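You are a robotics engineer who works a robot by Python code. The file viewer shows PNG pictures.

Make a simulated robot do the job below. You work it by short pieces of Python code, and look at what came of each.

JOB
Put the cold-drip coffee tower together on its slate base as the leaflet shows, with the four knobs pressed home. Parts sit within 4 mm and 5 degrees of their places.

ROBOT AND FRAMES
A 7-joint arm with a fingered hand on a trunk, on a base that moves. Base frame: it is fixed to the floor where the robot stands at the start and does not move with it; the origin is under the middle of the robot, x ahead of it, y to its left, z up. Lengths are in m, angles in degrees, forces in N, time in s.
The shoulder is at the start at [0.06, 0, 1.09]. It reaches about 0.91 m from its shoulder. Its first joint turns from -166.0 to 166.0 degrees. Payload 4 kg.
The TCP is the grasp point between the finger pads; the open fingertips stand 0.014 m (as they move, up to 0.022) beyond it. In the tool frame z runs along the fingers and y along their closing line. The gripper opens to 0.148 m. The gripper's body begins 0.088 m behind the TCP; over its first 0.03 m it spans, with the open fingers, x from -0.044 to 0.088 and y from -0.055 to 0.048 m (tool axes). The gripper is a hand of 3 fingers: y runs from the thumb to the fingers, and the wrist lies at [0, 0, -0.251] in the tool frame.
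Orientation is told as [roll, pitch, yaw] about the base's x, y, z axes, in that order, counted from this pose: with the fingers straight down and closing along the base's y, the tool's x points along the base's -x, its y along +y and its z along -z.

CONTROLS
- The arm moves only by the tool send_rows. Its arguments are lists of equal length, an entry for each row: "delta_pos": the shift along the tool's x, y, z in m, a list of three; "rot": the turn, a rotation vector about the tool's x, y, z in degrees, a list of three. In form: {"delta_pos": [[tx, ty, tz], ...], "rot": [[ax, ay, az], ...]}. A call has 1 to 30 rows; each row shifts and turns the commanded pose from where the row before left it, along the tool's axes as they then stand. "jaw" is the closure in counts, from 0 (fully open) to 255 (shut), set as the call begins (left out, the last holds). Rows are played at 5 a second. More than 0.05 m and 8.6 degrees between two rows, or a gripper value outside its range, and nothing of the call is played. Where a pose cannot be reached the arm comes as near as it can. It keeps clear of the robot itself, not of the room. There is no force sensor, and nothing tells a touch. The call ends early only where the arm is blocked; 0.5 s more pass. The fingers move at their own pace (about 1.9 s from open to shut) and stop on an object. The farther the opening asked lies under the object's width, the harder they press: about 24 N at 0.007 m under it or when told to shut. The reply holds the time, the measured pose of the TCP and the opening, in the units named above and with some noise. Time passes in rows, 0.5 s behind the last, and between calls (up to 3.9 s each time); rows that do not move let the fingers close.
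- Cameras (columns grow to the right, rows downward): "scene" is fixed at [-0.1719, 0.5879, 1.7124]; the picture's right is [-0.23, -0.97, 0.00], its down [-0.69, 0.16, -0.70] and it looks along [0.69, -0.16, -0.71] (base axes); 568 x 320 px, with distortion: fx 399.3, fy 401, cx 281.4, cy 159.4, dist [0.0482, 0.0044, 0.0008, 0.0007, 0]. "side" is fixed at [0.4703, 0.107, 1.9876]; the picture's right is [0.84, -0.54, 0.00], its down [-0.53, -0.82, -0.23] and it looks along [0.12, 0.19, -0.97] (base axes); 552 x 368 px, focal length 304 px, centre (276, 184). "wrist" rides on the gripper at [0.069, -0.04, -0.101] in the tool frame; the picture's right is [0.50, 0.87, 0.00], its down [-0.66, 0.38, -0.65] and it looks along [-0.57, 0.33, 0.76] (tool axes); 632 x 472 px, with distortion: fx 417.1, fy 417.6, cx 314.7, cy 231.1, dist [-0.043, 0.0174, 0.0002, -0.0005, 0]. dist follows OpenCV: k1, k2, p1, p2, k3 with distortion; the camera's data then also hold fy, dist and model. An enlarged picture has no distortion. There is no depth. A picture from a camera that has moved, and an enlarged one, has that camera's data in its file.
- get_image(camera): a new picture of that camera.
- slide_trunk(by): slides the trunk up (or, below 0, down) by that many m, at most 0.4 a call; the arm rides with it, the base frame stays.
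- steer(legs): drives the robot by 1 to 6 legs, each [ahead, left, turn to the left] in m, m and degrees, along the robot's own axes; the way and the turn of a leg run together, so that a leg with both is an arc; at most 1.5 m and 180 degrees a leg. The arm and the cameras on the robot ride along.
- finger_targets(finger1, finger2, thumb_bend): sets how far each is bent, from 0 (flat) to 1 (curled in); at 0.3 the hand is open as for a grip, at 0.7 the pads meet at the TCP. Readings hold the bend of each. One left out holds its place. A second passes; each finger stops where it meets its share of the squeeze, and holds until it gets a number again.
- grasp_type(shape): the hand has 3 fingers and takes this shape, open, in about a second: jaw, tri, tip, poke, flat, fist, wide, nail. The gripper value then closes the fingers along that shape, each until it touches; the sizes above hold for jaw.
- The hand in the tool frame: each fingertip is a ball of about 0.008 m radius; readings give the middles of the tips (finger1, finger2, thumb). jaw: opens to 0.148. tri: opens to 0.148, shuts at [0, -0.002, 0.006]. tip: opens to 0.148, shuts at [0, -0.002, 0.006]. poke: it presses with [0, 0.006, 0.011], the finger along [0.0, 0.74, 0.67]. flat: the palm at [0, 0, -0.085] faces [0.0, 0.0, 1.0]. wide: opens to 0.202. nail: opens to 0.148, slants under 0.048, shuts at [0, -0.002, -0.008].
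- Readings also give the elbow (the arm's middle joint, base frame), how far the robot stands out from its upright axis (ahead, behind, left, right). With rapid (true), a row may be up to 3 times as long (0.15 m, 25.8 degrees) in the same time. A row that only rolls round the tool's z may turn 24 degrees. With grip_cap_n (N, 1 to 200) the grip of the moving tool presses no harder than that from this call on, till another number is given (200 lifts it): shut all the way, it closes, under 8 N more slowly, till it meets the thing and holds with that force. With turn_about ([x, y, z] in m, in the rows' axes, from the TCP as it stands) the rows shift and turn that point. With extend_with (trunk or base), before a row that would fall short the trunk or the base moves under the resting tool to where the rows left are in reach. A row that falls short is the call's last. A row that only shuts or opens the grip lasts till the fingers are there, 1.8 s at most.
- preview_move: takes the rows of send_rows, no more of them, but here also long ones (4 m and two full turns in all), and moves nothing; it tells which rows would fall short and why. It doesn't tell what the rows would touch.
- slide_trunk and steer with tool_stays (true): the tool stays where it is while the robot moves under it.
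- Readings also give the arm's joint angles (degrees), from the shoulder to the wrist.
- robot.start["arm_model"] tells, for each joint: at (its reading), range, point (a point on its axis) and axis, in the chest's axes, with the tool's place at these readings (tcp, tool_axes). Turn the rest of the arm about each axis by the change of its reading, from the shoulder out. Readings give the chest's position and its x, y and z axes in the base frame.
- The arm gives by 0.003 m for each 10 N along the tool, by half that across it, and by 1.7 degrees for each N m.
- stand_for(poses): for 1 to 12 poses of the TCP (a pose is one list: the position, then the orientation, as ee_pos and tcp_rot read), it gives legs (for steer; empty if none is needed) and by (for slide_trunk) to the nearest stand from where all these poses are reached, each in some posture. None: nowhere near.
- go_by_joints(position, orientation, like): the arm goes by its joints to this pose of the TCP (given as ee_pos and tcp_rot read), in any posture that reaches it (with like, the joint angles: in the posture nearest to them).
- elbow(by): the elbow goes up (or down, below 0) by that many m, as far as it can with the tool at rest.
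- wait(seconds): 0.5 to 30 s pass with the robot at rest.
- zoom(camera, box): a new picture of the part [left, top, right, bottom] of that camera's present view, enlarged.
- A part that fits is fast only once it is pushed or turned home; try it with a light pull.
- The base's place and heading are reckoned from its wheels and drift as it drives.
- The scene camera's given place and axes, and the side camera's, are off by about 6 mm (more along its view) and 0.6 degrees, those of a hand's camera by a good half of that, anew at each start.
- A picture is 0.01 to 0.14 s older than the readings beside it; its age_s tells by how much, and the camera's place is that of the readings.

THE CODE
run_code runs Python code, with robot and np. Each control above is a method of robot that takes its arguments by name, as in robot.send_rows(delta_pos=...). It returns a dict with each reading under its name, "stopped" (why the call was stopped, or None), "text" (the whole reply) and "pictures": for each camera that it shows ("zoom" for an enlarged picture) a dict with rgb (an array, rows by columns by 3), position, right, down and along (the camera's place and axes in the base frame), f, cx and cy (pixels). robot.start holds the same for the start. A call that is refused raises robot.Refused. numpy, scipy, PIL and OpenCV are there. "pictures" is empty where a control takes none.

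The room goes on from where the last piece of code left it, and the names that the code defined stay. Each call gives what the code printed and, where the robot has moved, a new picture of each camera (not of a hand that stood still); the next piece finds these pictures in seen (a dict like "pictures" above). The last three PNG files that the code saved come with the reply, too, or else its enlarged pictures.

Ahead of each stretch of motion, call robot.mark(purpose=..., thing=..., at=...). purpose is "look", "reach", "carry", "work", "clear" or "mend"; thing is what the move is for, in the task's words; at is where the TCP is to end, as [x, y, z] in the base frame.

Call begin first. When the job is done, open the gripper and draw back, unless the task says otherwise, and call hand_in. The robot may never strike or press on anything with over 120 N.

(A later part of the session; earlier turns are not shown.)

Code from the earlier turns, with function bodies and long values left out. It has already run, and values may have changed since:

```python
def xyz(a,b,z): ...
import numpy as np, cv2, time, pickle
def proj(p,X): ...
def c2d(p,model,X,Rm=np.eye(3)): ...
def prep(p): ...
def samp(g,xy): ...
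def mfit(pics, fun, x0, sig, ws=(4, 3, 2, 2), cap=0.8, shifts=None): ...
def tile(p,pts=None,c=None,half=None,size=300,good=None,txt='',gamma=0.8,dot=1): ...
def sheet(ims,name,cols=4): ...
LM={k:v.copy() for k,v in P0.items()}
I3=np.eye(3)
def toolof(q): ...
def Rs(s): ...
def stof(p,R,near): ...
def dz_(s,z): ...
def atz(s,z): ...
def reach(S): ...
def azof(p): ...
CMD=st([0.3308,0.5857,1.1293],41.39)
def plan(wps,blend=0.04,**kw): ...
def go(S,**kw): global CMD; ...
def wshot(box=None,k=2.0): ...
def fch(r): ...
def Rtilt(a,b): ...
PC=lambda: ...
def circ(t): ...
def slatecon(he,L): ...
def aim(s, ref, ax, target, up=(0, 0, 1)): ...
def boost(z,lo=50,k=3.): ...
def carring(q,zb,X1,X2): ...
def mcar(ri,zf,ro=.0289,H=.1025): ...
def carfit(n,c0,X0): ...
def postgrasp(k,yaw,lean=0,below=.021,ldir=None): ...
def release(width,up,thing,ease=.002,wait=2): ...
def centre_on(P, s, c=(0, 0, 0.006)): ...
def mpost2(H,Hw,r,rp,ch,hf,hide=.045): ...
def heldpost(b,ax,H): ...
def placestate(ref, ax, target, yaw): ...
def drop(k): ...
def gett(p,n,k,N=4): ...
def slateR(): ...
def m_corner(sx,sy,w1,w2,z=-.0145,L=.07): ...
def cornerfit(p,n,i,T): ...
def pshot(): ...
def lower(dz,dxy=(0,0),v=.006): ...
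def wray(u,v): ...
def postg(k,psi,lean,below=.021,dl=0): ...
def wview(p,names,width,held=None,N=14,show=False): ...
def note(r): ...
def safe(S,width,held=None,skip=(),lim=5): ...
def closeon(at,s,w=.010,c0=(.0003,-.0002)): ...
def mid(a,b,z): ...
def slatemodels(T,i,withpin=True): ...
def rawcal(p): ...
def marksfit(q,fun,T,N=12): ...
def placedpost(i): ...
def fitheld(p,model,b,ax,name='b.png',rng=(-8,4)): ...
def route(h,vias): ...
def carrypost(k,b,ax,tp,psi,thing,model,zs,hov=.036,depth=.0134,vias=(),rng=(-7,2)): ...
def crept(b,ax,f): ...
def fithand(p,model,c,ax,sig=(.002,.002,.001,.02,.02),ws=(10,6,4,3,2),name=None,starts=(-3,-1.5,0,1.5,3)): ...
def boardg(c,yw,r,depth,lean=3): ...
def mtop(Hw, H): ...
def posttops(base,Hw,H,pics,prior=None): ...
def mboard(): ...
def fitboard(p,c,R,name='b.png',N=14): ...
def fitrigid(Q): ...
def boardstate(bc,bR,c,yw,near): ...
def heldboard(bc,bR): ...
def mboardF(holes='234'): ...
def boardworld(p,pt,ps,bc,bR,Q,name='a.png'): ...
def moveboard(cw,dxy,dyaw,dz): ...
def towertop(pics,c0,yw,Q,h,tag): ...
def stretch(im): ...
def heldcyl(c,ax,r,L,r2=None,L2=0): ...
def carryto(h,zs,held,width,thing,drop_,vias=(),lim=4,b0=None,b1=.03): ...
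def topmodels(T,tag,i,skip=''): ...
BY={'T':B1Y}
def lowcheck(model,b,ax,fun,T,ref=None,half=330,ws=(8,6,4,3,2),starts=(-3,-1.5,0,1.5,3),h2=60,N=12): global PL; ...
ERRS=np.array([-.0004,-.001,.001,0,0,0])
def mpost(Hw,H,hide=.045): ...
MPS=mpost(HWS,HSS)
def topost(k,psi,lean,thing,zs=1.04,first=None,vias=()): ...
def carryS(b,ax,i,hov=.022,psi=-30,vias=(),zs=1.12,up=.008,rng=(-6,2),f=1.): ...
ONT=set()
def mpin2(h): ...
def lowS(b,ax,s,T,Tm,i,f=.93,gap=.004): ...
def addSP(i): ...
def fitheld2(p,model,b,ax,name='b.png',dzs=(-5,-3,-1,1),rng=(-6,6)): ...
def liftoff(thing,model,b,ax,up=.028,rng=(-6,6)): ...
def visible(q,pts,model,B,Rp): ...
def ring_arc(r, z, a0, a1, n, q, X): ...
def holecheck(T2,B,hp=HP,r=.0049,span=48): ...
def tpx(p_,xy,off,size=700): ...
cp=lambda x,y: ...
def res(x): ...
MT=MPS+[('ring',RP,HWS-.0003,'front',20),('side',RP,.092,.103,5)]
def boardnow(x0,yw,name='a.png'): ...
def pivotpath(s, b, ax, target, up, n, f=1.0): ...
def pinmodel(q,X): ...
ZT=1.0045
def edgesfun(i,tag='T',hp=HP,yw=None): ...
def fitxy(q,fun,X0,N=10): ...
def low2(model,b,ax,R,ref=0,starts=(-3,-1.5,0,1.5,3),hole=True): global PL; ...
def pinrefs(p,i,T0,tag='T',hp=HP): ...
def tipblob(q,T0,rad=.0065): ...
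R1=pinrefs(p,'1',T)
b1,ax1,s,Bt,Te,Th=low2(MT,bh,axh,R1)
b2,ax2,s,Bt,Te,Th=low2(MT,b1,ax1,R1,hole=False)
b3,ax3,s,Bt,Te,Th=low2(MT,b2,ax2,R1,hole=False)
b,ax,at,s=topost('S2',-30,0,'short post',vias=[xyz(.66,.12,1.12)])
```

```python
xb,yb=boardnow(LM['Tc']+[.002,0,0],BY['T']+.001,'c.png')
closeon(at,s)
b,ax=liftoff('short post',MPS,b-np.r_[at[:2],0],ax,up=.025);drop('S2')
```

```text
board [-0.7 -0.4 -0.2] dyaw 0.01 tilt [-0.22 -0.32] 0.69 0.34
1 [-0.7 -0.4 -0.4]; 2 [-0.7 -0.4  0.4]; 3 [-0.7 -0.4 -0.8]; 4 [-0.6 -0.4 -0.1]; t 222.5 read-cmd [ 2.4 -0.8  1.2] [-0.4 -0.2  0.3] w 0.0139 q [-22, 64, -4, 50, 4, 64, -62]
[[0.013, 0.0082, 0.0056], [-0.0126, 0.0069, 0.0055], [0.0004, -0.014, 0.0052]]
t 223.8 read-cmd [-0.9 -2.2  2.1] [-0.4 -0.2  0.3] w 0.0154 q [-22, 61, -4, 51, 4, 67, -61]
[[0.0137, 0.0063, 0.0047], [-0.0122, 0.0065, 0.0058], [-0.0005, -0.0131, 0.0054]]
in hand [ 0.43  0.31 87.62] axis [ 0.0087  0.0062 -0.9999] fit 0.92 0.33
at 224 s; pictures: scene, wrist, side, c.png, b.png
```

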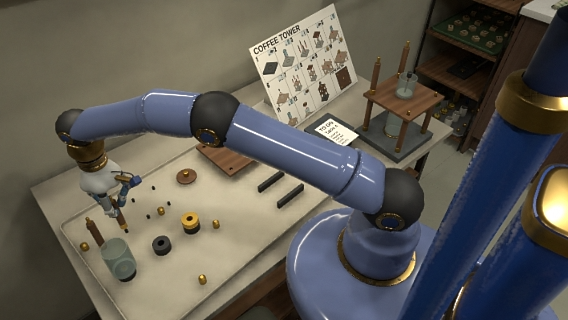

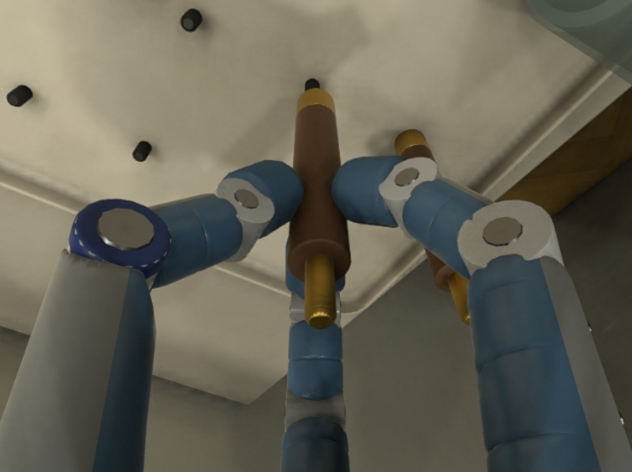

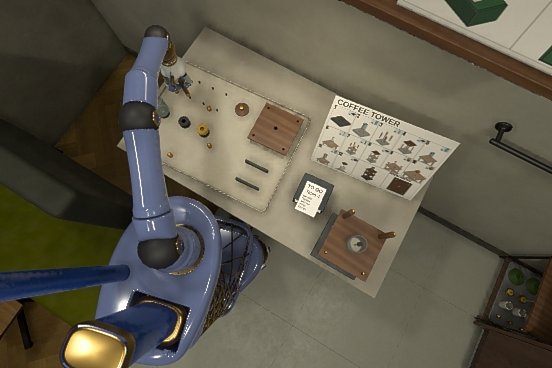

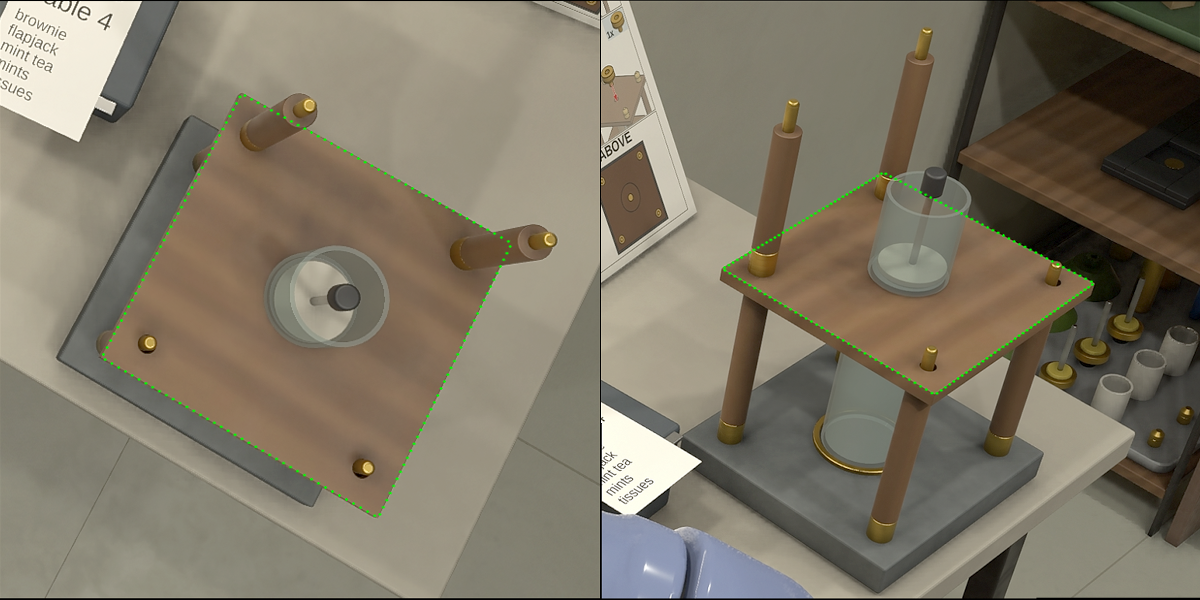

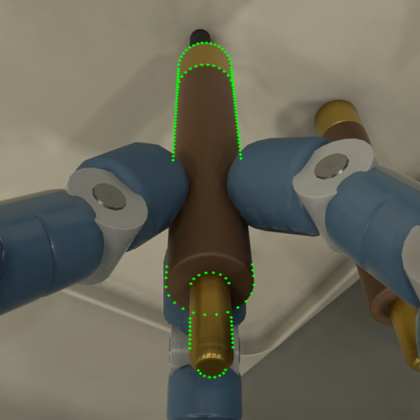

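```python
def carry2(b,ax,i,vias=(),hov=.029,psi=-30,zs=1.12,f=1.,up=.004):
    bp,ap=crept(b,ax,f);tp=LM['T'+i]+[.0003,-.0008,-.0003];h=placestate(bp,ap,tp+[0,0,hov],azof(tp)+psi)-ERRS;z1=h[2]+up
    S=plan([atz(CMD,zs)]+route(h,vias)+[h],[min(.15,zs-CMD[2]-.002)]+[.1]*len(vias));safe(S[1:],.011,heldpost(b,ax,.128),lim=10)
    robot.mark(purpose='carry',thing='short post',at=dz_(h,-hov-.013)[:3].tolist());go(S)
    p=wshot();b,ax=fitheld2(p,MT,bp,ap,dzs=(-1,1),rng=(-3,3));R=pinrefs(p,i,np.r_[tp[:2],ZT]);s=R['s']
    print('bottom-pin',((s[:3]+Rs(s)@b-R['T'])*1e3).round(2));return b,ax,R
b,ax,R4=carry2(b,ax,'4',vias=[xyz(.545,-.15,1.125)])
```

```text
rows 27 reach 0.634 clear [(23.5, 'P4'), (26.3, 'P3'), (30.1, 'tray')]
t 229.8 read-cmd [-3.1 -2.9 -0.1] [-0.2 -0.2  0.3] w 0.0147 q [64, 51, -45, 49, 34, 90, -74]
in hand [ 0.31  0.64 87.18] axis [ 0.0078  0.01   -0.9999] fit 0.85 0.26
pin [ 0.6714 -0.085   1.0045] r 2.93 hole-pin [-0.6  -0.67  0.  ] 0.92 edges-pin [-0.73 -1.28  0.  ] 0.55 0.37
bottom-pin [-1.03 -1.72 28.91]
at 230 s; pictures: scene, wrist, side, b.png, c.png
```

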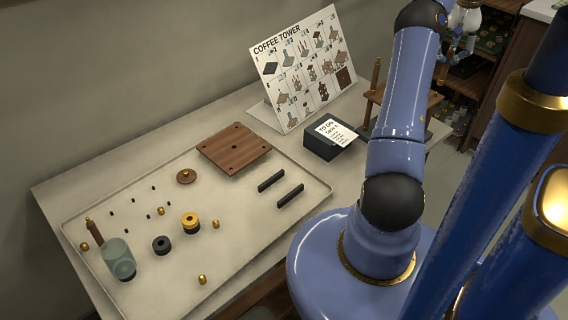

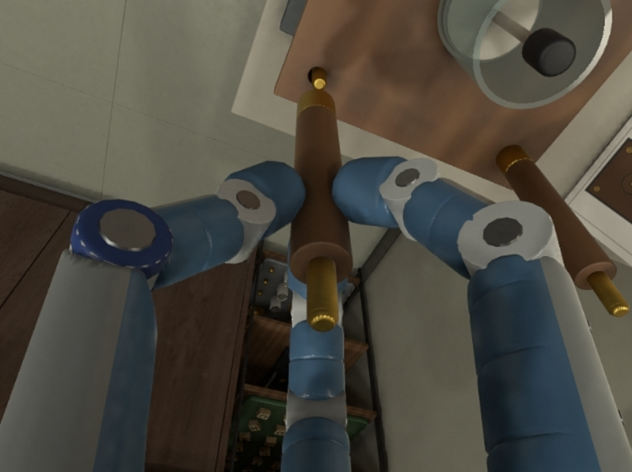

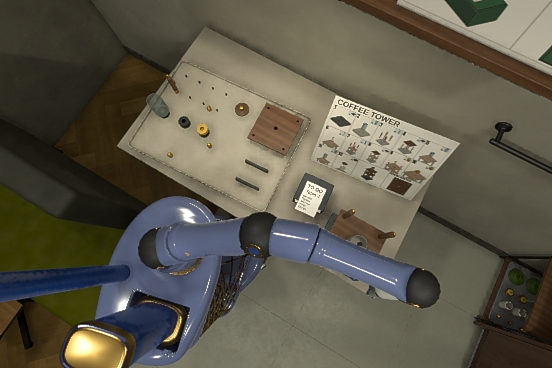

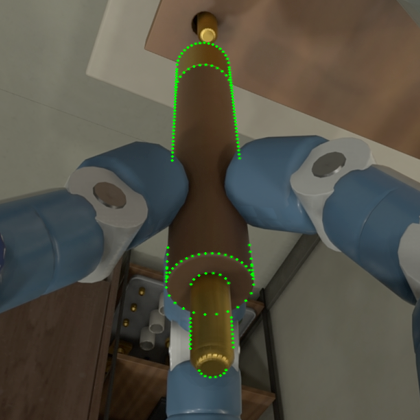

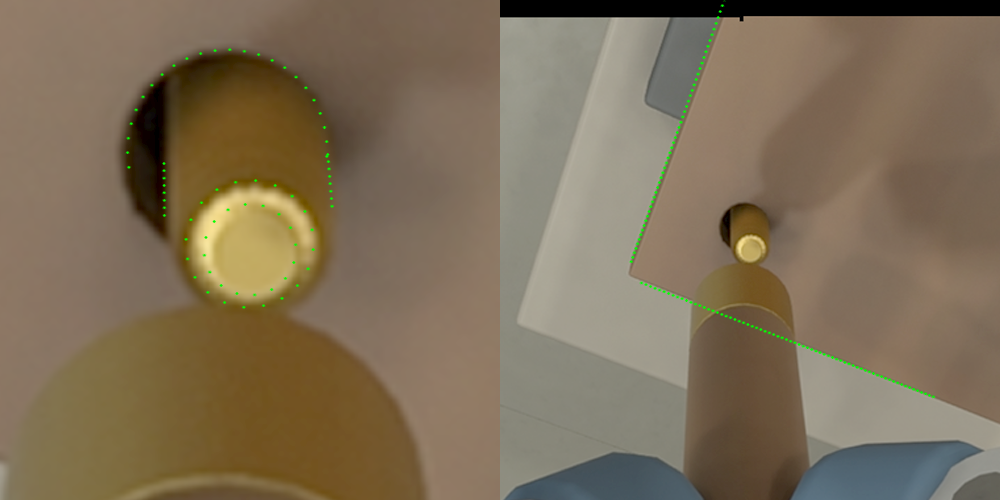

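```python
def approach2(b,ax,R,gap=.003,f=1.,model=None):
    bp,ap=crept(b,ax,f);g=aim(R['s'],bp,ap,R['T']+[0,0,gap])
    S=plan([dz_(g,.008),g],.006,v=.008,acc=.004,w=2.);safe(S,.016);go(S)
    return low2(model or MT,bp,ap,R)
b1,ax1,s,Bt,Te,Th=approach2(b,ax,R4)
```

```text
rows 5 reach 0.630 clear [(50.2, 'glass1'), (54.1, 'filter'), (74.6, 'P4')]
t 231.0 read-cmd [-2.5 -1.3  0.2] [-0.2 -0.2  0.3] w 0.0147 q [61, 52, -46, 54, 36, 85, -76]
in hand [ 0.29  0.67 87.51] axis [ 0.0053  0.0113 -0.9999] fit 0.89 0.38
part-pin by edges [ 1.98 -0.83  2.67] 0.69 0.12 axis [ 0.08 -0.16]
part-pin by hole [ 2.49 -0.01  2.67] 1.0
at 231 s; pictures: scene, wrist, side, a.png
```

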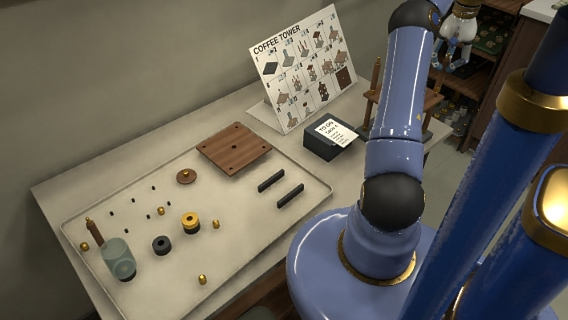

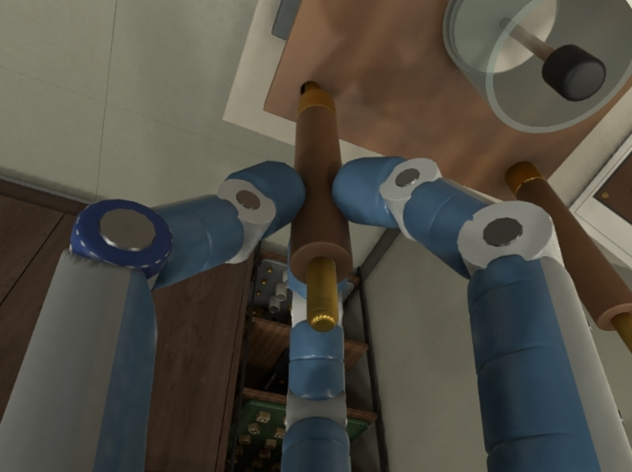

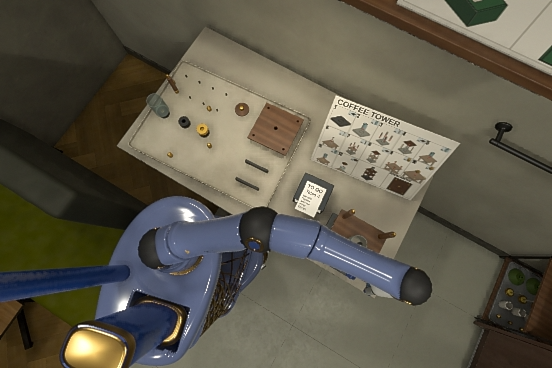

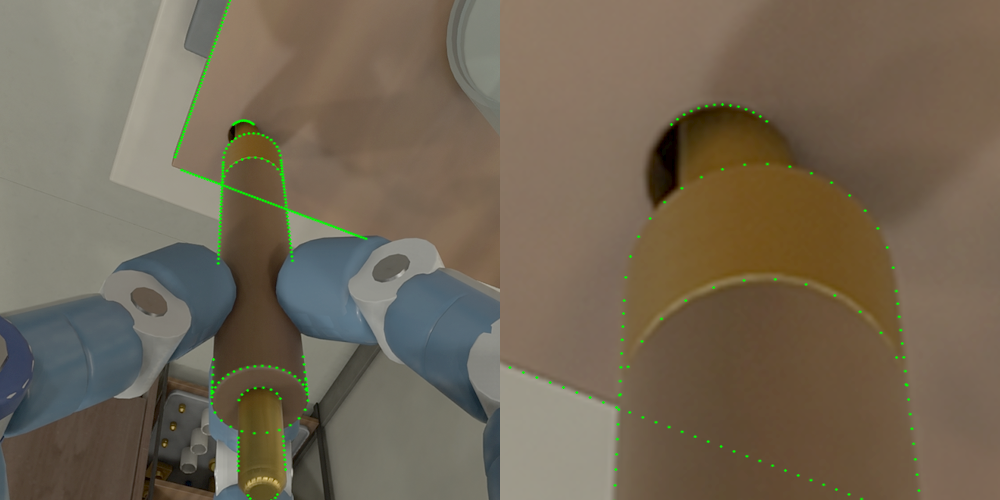

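```python
g=CMD.copy();g[:3]+=[-.002,.0004,-.0008];go(plan([g],v=.002,acc=.002))
b1,ax1,s,Bt,Te,Th=low2(MT,b1,ax1,R4)
```

```text
t 231.8 read-cmd [-0.2 -2.3 -0.2] [-0.2 -0.1  0.2] w 0.0147 q [61, 51, -46, 55, 35, 84, -77]
in hand [ 0.3   0.67 87.54] axis [ 0.005   0.0114 -0.9999] fit 0.88 0.38
part-pin by edges [-2.04 -0.89  1.7 ] 0.28 0.19 axis [ 0.02 -0.09]
part-pin by hole [-2.13  0.12  1.7 ] 0.71
at 232 s; pictures: scene, wrist, side, a.png
```

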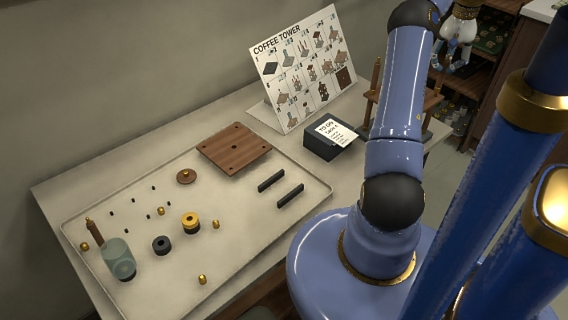

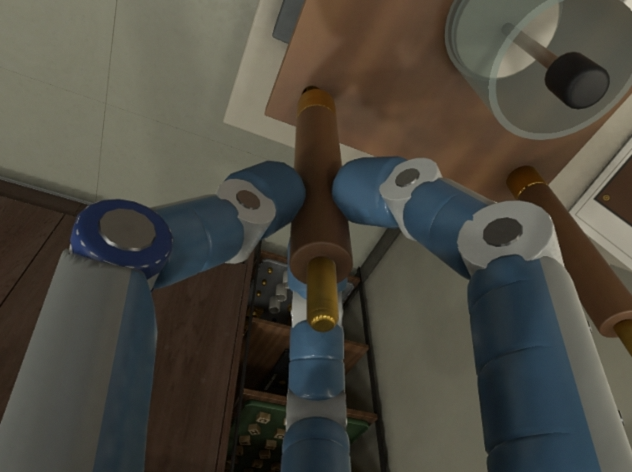

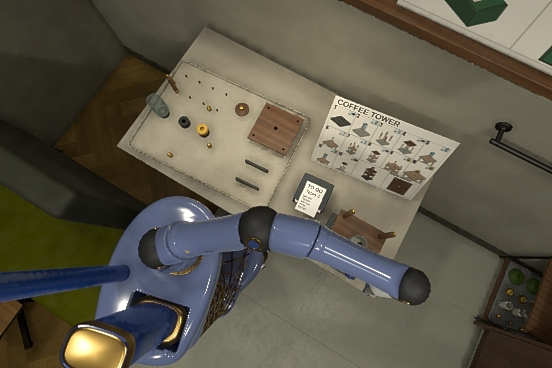

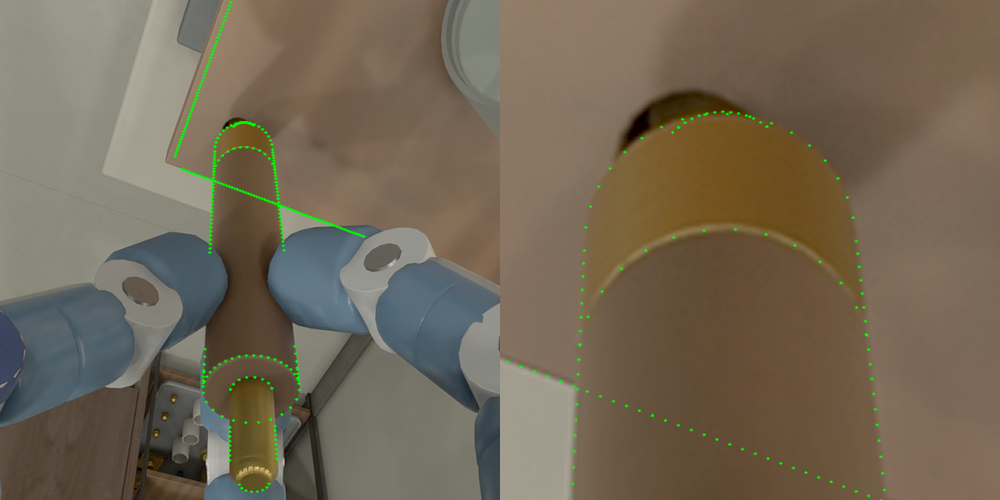

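```python
def score(q,ms,d=1.2):
    o=[c2d(q,*m) for m in ms];a=np.concatenate([v[0] for v in o]);nn=np.concatenate([v[1] for v in o])
    return np.minimum(np.linalg.norm(samp(q['_g'],a+nn*d)-samp(q['_g'],a-nn*d),axis=1),1.).mean()
def fitxy(q,fun,X0,N=10):
    prep(q);best=None;st_=[(0,0)] if not N else [(i,j) for i in np.linspace(-1,1,5) for j in np.linspace(-1,1,5)]
    k=np.linalg.norm(q['position']-X0)/q['f']*N
    for i,j in st_:
        x,sd,fr,rms=mfit([q],fun,X0+[i*k,j*k,0],[.002,.002,1e-6],(3,2,2,1.5));sc=score(q,fun(x))
        if best is None or sc>best[0]:best=(sc,x,fr,rms)
    return best[1:]
def low2(model,b,ax,R,ref=0,starts=(-3,-1.5,0,1.5,3),hole=True):
    global PL
    p=PL=wshot();b,ax=fithand(p,model,b,ax,sig=(.002,.002,.001,.02,.02),ws=(8,6,4,3,2),starts=starts)
    q=rawcal(p);s=stof(*toolof(q),CMD[3]);B=s[:3]+Rs(s)@b;Bt=B+Rs(s)@ax*ref
    E,fr,rms=fitxy(q,R['fe'],R['T']+R['E'],12);Te=E-R['E'];print('part-pin by edges',((Bt-Te)*1e3).round(2),round(fr,2),round(rms,2),'axis',np.degrees(Rs(s)@ax)[:2].round(2))
    a=[c2d(q,*R['fe'](E)[0])[0],c2d(q,model,B,Rtilt(*(Rs(s)@ax)[:2]))[0]];Th=None
    if hole:
        fh=lambda X:[(ring_arc(.0049,-R['hp'],-45,45,14,q,Te),X,I3)];H,fr,rms=fitxy(q,fh,Te+R['H'],2);Th=H-R['H'];print('part-pin by hole',((Bt-Th)*1e3).round(2),round(fr,2));a.append(c2d(q,*fh(H)[0])[0])
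    a=np.concatenate(a);sheet([tile(q,a,c=proj(q,Te)+[0,130],half=330,size=500,gamma=.6),tile(q,a,c=proj(q,Te),half=70,size=500,gamma=.6)],'a.png')
    return b,ax,s,Bt,Te,Th
b1,ax1,s,Bt,Te,Th=low2(MT,b1,ax1,R4);print(Te,R4['T'])
```

```text
in hand [ 0.29  0.67 87.54] axis [ 0.0051  0.0115 -0.9999] fit 0.88 0.38
part-pin by edges [0.62 0.49 1.7 ] 0.65 0.24 axis [ 0.02 -0.08]
part-pin by hole [0.44 0.82 1.7 ] 1.0
[ 0.6681 -0.0867  1.0045] [ 0.6714 -0.085   1.0045]
at 232 s; pictures: a.png
```

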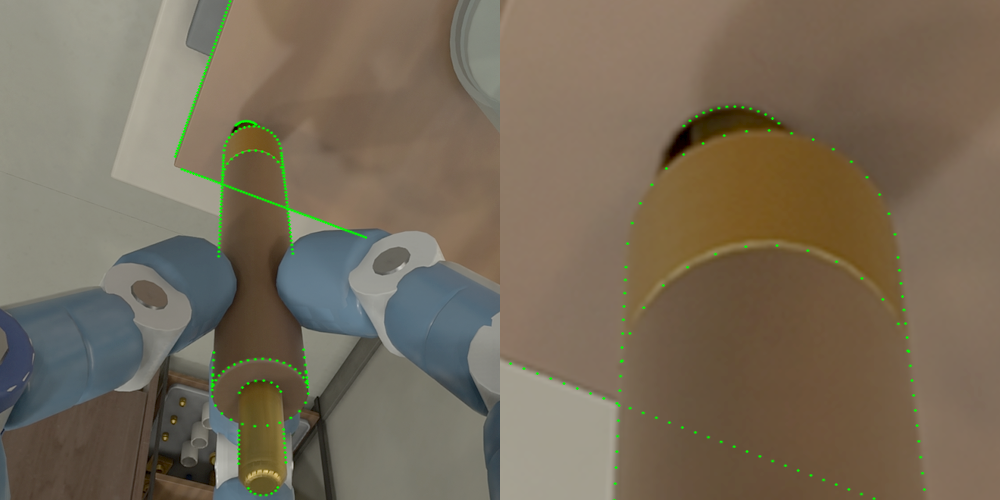

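```python
r=lower(.0065,(-.0004,-.0005),v=.003)
b2,ax2,s,Bt,Te,Th=low2(MT,b1,ax1,R4,hole=False);print('moved in hand',((b2-b1)*1e3).round(2))
```

```text
t 232.7 read-cmd [-1.2 -2.3  1.3] [-0.2 -0.1  0.2] w 0.0147 q [61, 51, -46, 56, 35, 84, -77]
in hand [-0.    1.09 87.54] axis [ 0.0084  0.0064 -0.9999] fit 0.9 0.36
part-pin by edges [ 0.25  0.07 -3.96] 0.63 0.28 axis [-0.3  -0.04]
moved in hand [-0.3   0.43  0.  ]
at 233 s; pictures: scene, wrist, side, a.png
```

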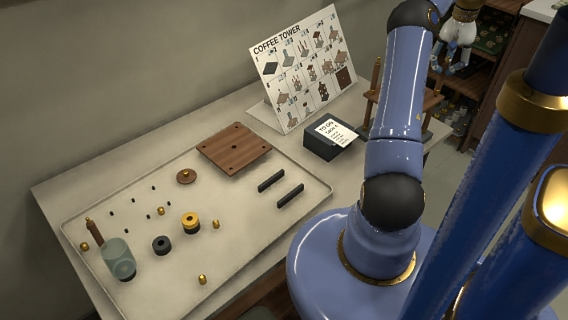

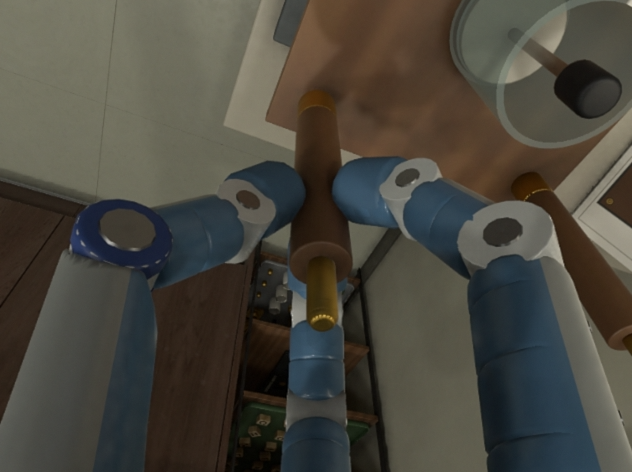

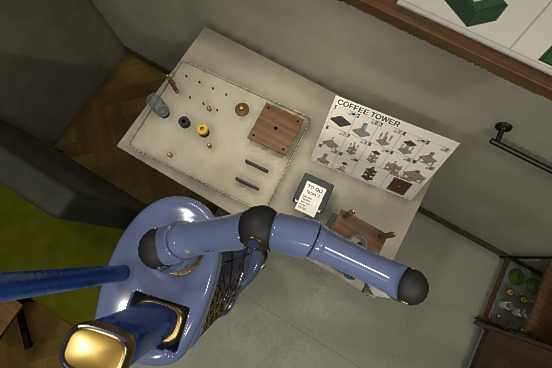

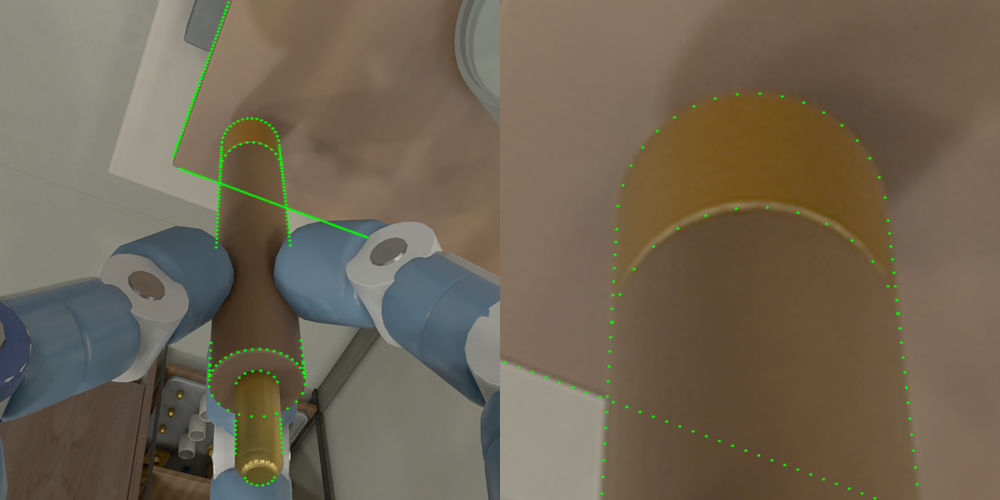

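```python
r=lower(.0095,v=.003)
b3,ax3,s,Bt,Te,Th=low2(MT,b2,ax2,R4,hole=False);print('moved in hand',((b3-b2)*1e3).round(2))
```

```text
t 234.0 read-cmd [-1.8 -2.1  2.2] [-0.2 -0.1  0.2] w 0.0149 q [60, 51, -46, 58, 36, 82, -77]
in hand [ 0.35  0.97 87.5 ] axis [ 0.0036  0.0099 -0.9999] fit 0.88 0.35
part-pin by edges [ -0.36  -0.79 -13.9 ] 0.6 0.34 axis [-0.  -0.2]
moved in hand [ 0.36 -0.12 -0.04]
at 234 s; pictures: scene, wrist, side, a.png
```

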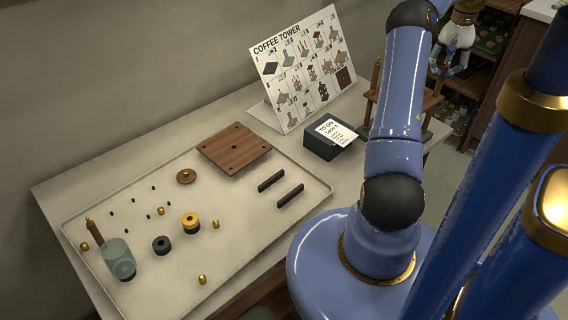

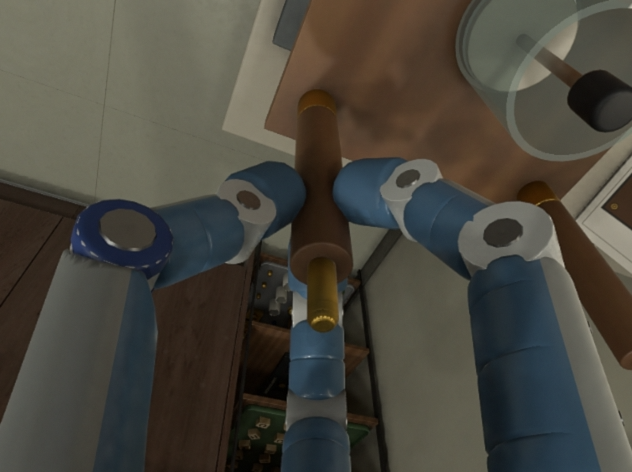

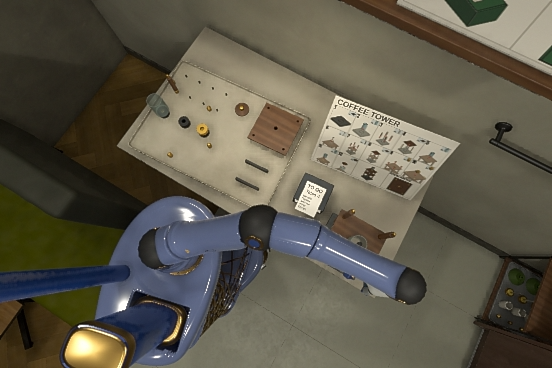

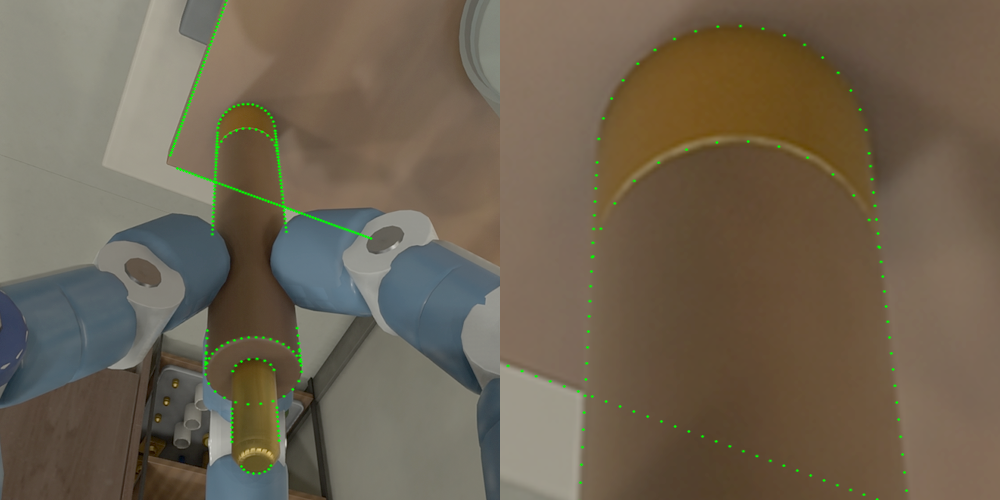

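```python
ONT.add('4');addSP('4')
print(reach(np.array([dz_(CMD,.062)])))
for lean in(0,3,6): print(lean,reach(np.array([postg('S1',-30,lean),atz(postg('S1',-30,lean),1.04),dz_(postg('S1',-30,lean),.075)])))
assert reach(np.array([dz_(CMD,.062)]))[0]<.66
r=release(.045,.062,'short post',ease=.0005)
```

```text
[0.6323]
0 [0.6642 0.6783 0.6697]
3 [0.6508 0.6651 0.6563]
6 [0.6374 0.6518 0.6429]
t 236.6 read-cmd [-1.8 -1.9  1.2] [-0.2 -0.2  0.2] w 0.0465 q [63, 50, -46, 47, 34, 92, -74]
at 237 s; pictures: scene, wrist, side
```

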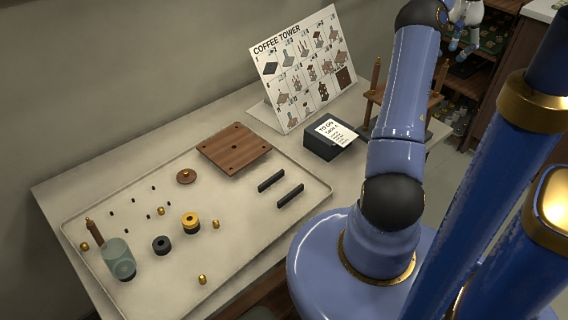

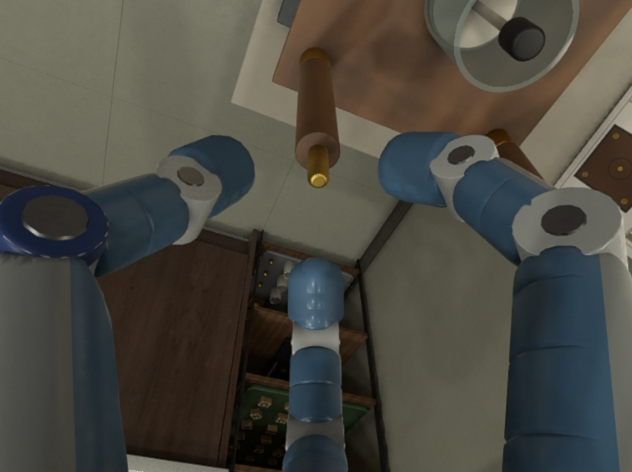

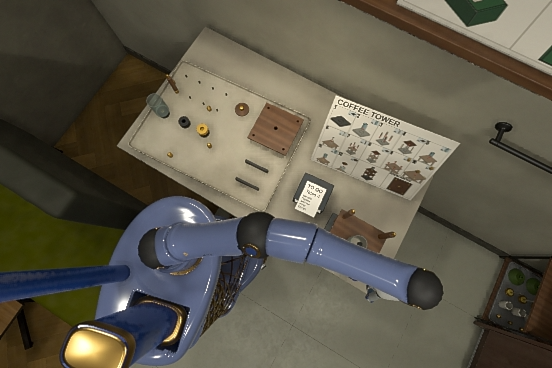

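```python
b,ax,at,s=topost('S1',-30,4.5,'short post',vias=[xyz(.56,-.1,1.14)],zs=1.02)
```

```text
rows 30 reach 0.648 clear [(11.5, 'SP4'), (11.8, 'S1'), (24.0, 'g2')]
t 243.0 read-cmd [ 0.4 -0.8  2.6] [-0.3  0.  -0.2] w 0.0465 q [-26, 69, -3, 40, 3, 65, -61]
w37 ['S1b'] of 13 max px 0.2 true-cmd [0.6 0.3 3.5] [-0.28 -0.07 -0.05]
in hand [ 5.93 -3.12 90.37] axis [-0.0667  0.0394 -0.997 ] fit 0.9 0.36
at tips [0.225  0.2537 5.    ] map [-0.016  0.392  5.   ]
at 243 s; pictures: scene, wrist, side, a.png
```

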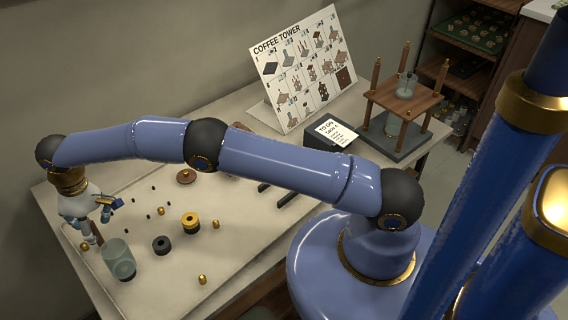

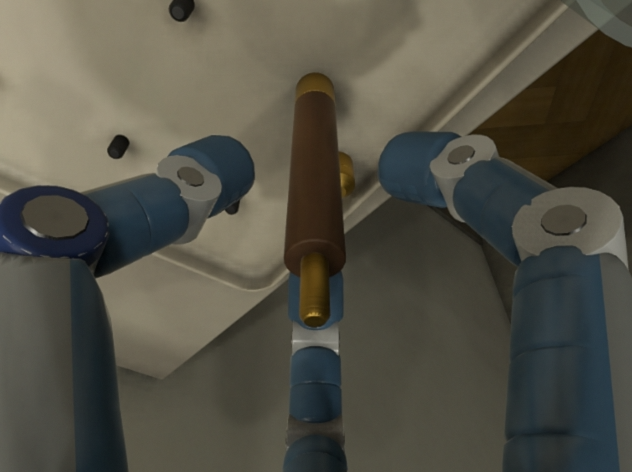

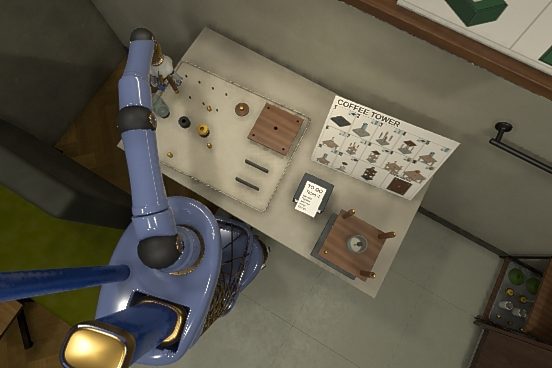

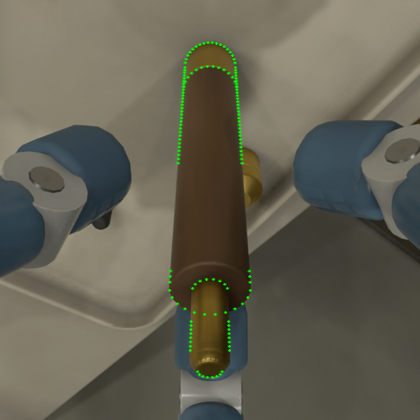

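```python
closeon(at,s)
b,ax=liftoff('short post',MPS,b-np.r_[at[:2],0],ax,up=.025);drop('S1')
```

```text
t 244.8 read-cmd [ 0.6 -1.2  2.7] [-0.3 -0.  -0.1] w 0.0203 q [-26, 69, -3, 40, 3, 65, -61]
[[0.0121, 0.0075, 0.0038], [-0.0124, 0.007, 0.0034], [0.0002, -0.0136, 0.004]]
t 245.9 read-cmd [ 0.2 -0.1  2.8] [-0.2  0.1  0.1] w 0.0203 q [-26, 67, -3, 40, 3, 68, -61]
[[0.0121, 0.0075, 0.0038], [-0.0124, 0.007, 0.0034], [0.0002, -0.0136, 0.004]]
in hand [ 5.06 -2.3  88.73] axis [-0.0451  0.0317 -0.9985] fit 0.92 0.35
at 246 s; pictures: scene, wrist, side, b.png
```

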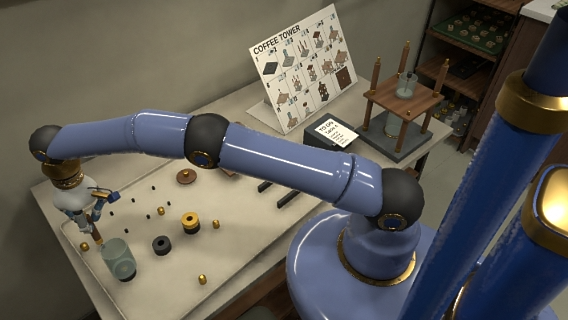

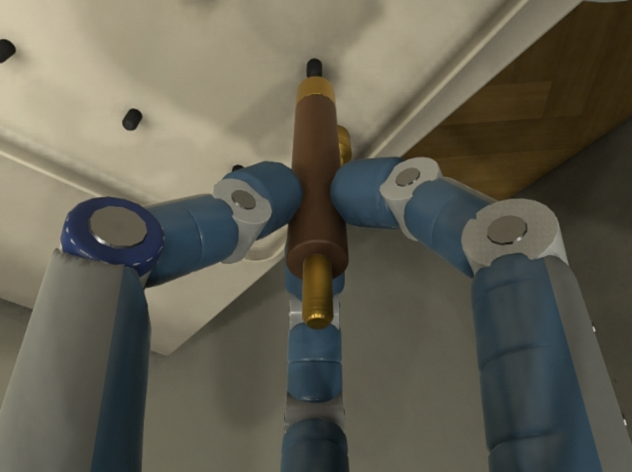

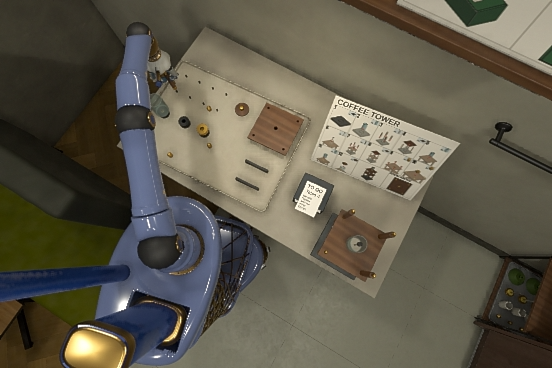

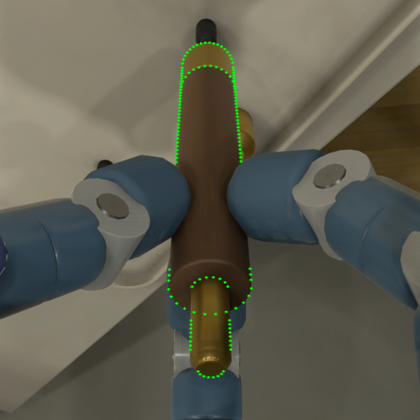

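```python
def carry2(b,ax,i,vias=(),hov=.029,psi=-30,zs=1.12,f=1.,first=None):
    bp,ap=crept(b,ax,f);tp=LM['T'+i]+[.0003,-.0008,-.0003];h=placestate(bp,ap,tp+[0,0,hov],azof(tp)+psi)-ERRS
    a=atz(CMD,zs) if first is None else first
    S=plan([a]+route(h,vias)+[h],[min(.15,a[2]-CMD[2]-.002)]+[.1]*len(vias));safe(S[1:],.011,heldpost(b,ax,.128),lim=10)
    robot.mark(purpose='carry',thing='short post',at=dz_(h,-hov-.013)[:3].tolist());go(S)
    p=wshot();b,ax=fitheld2(p,MT,bp,ap,dzs=(-1,1),rng=(-3,3));R=pinrefs(p,i,np.r_[tp[:2],ZT]);s=R['s']
    print('bottom-pin',((s[:3]+Rs(s)@b-R['T'])*1e3).round(2));return b,ax,R
print(CMD,LM['g2top'])
a=atz(CMD,1.10);a[:2]+=[.004,-.012]
b,ax,R3=carry2(b,ax,'3',vias=[xyz(.56,.0,1.125)],first=a,f=.85)
```

```text
[ 0.4791  0.9012  0.9366 36.8235  1.771   4.1368] [0.3879 0.8407 0.9373]
rows 25 reach 0.645 clear [(23.5, 'P3'), (28.8, 'tray'), (29.0, 'k4')]
t 251.5 read-cmd [-2.  -2.4  2.3] [-0.3 -0.3  0.2] w 0.0202 q [35, 28, -55, 91, 25, 70, -80]
in hand [ 3.69 -0.94 88.73] axis [-0.0329  0.0218 -0.9992] fit 0.87 0.38
pin [0.6095 0.0299 1.0045] r 3.04 hole-pin [-0.42 -0.39  0.  ] 0.79 edges-pin [ 0.01 -0.7   0.  ] 1.0 0.23
bottom-pin [ 1.11 -1.7  31.73]
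at 252 s; pictures: scene, wrist, side, b.png, c.png
```

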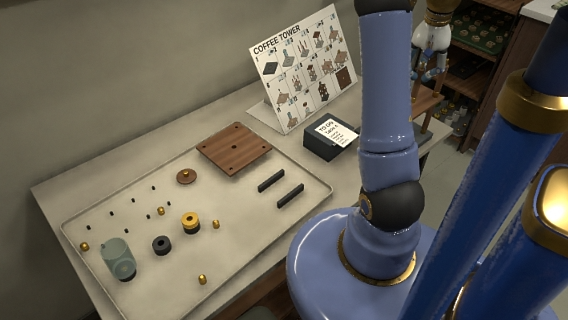

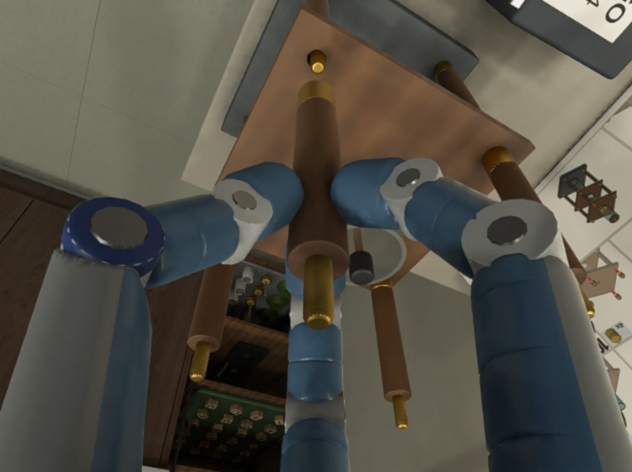

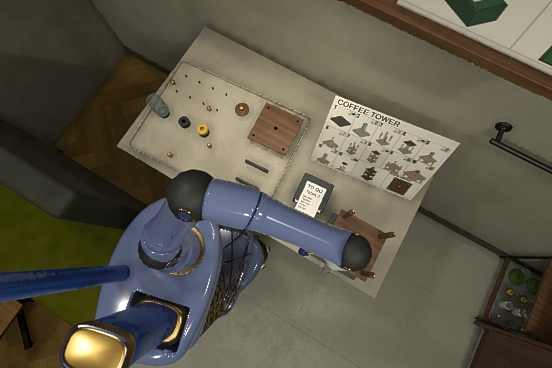

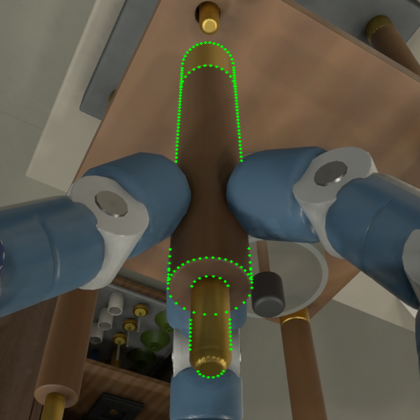

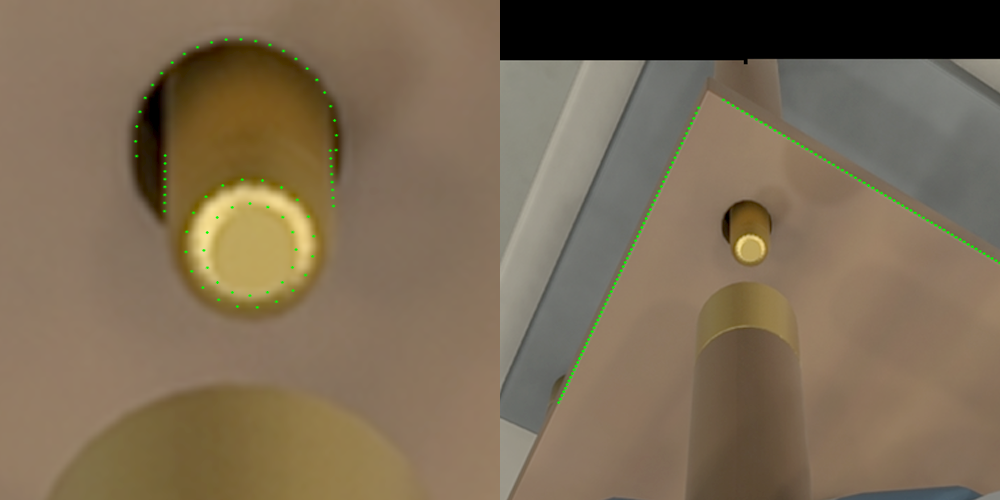

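```python
b1,ax1,s,Bt,Te,Th=approach2(b,ax,R3,f=.95);print(((b1-b)*1e3).round(2))
```

```text
rows 5 reach 0.509 clear [(53.1, 'glass1'), (58.3, 'filter'), (73.1, 'P3')]
t 253.0 read-cmd [-1.2 -2.   1.4] [-0.2  0.3  0.2] w 0.0202 q [34, 30, -55, 95, 28, 66, -82]
in hand [ 3.62 -0.88 88.91] axis [-0.0334  0.022  -0.9992] fit 0.89 0.39
part-pin by edges [0.73 0.14 1.59] 1.0 0.19 axis [-0.31  0.  ]
part-pin by hole [0.71 0.21 1.59] 1.0
[-0.08  0.06  0.18]
at 253 s; pictures: scene, wrist, side, a.png
```

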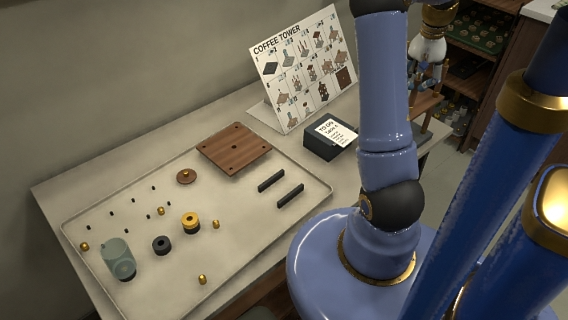

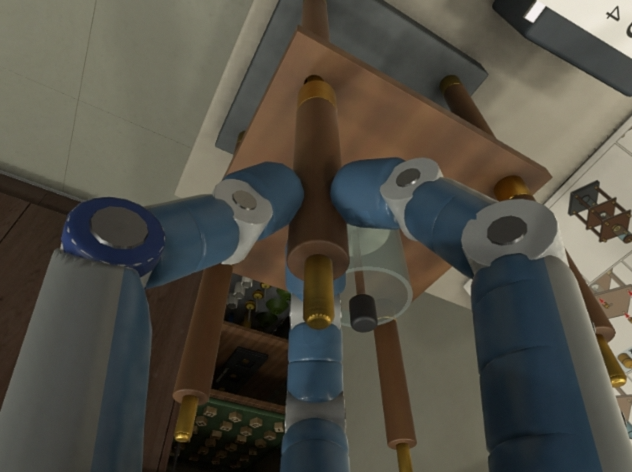

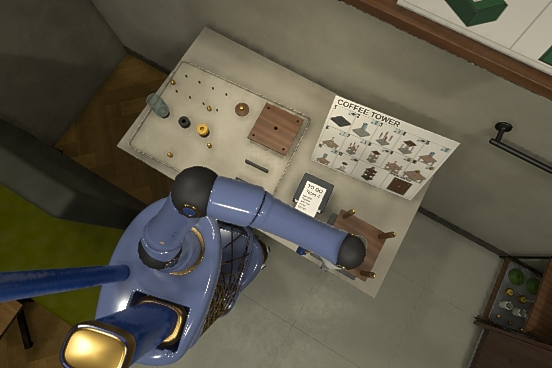

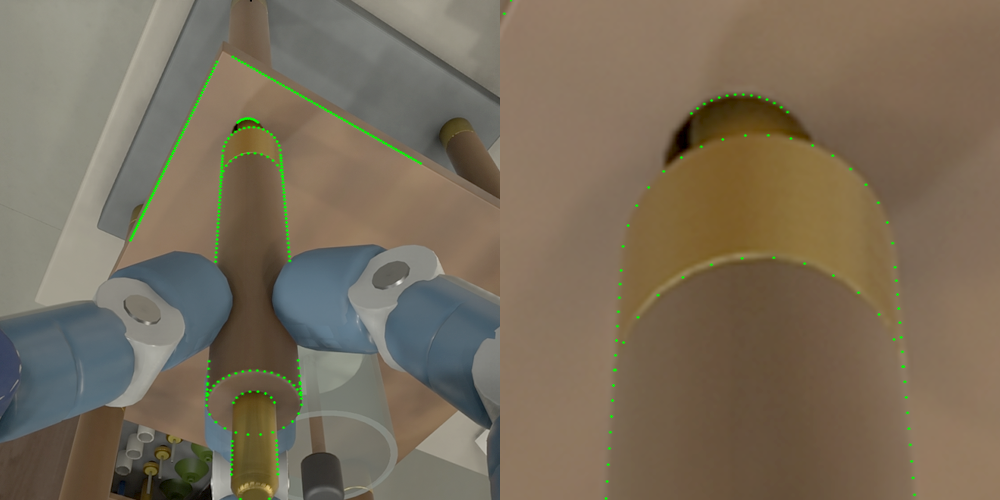

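```python
r=lower(.0065,(-.0005,-.0001),v=.003)
b2,ax2,s,Bt,Te,Th=low2(MT,b1,ax1,R3,hole=False);print('moved in hand',((b2-b1)*1e3).round(2))
```

```text
t 254.0 read-cmd [-2.1 -2.4  2.1] [-0.2  0.3  0.2] w 0.0202 q [34, 30, -55, 96, 28, 65, -82]
in hand [ 3.65 -0.69 88.27] axis [-0.0292  0.0167 -0.9994] fit 0.87 0.37
part-pin by edges [ 1.18  0.87 -4.33] 1.0 0.2 axis [-0.6   0.15]
moved in hand [ 0.03  0.19 -0.64]
at 254 s; pictures: scene, wrist, side, a.png
```

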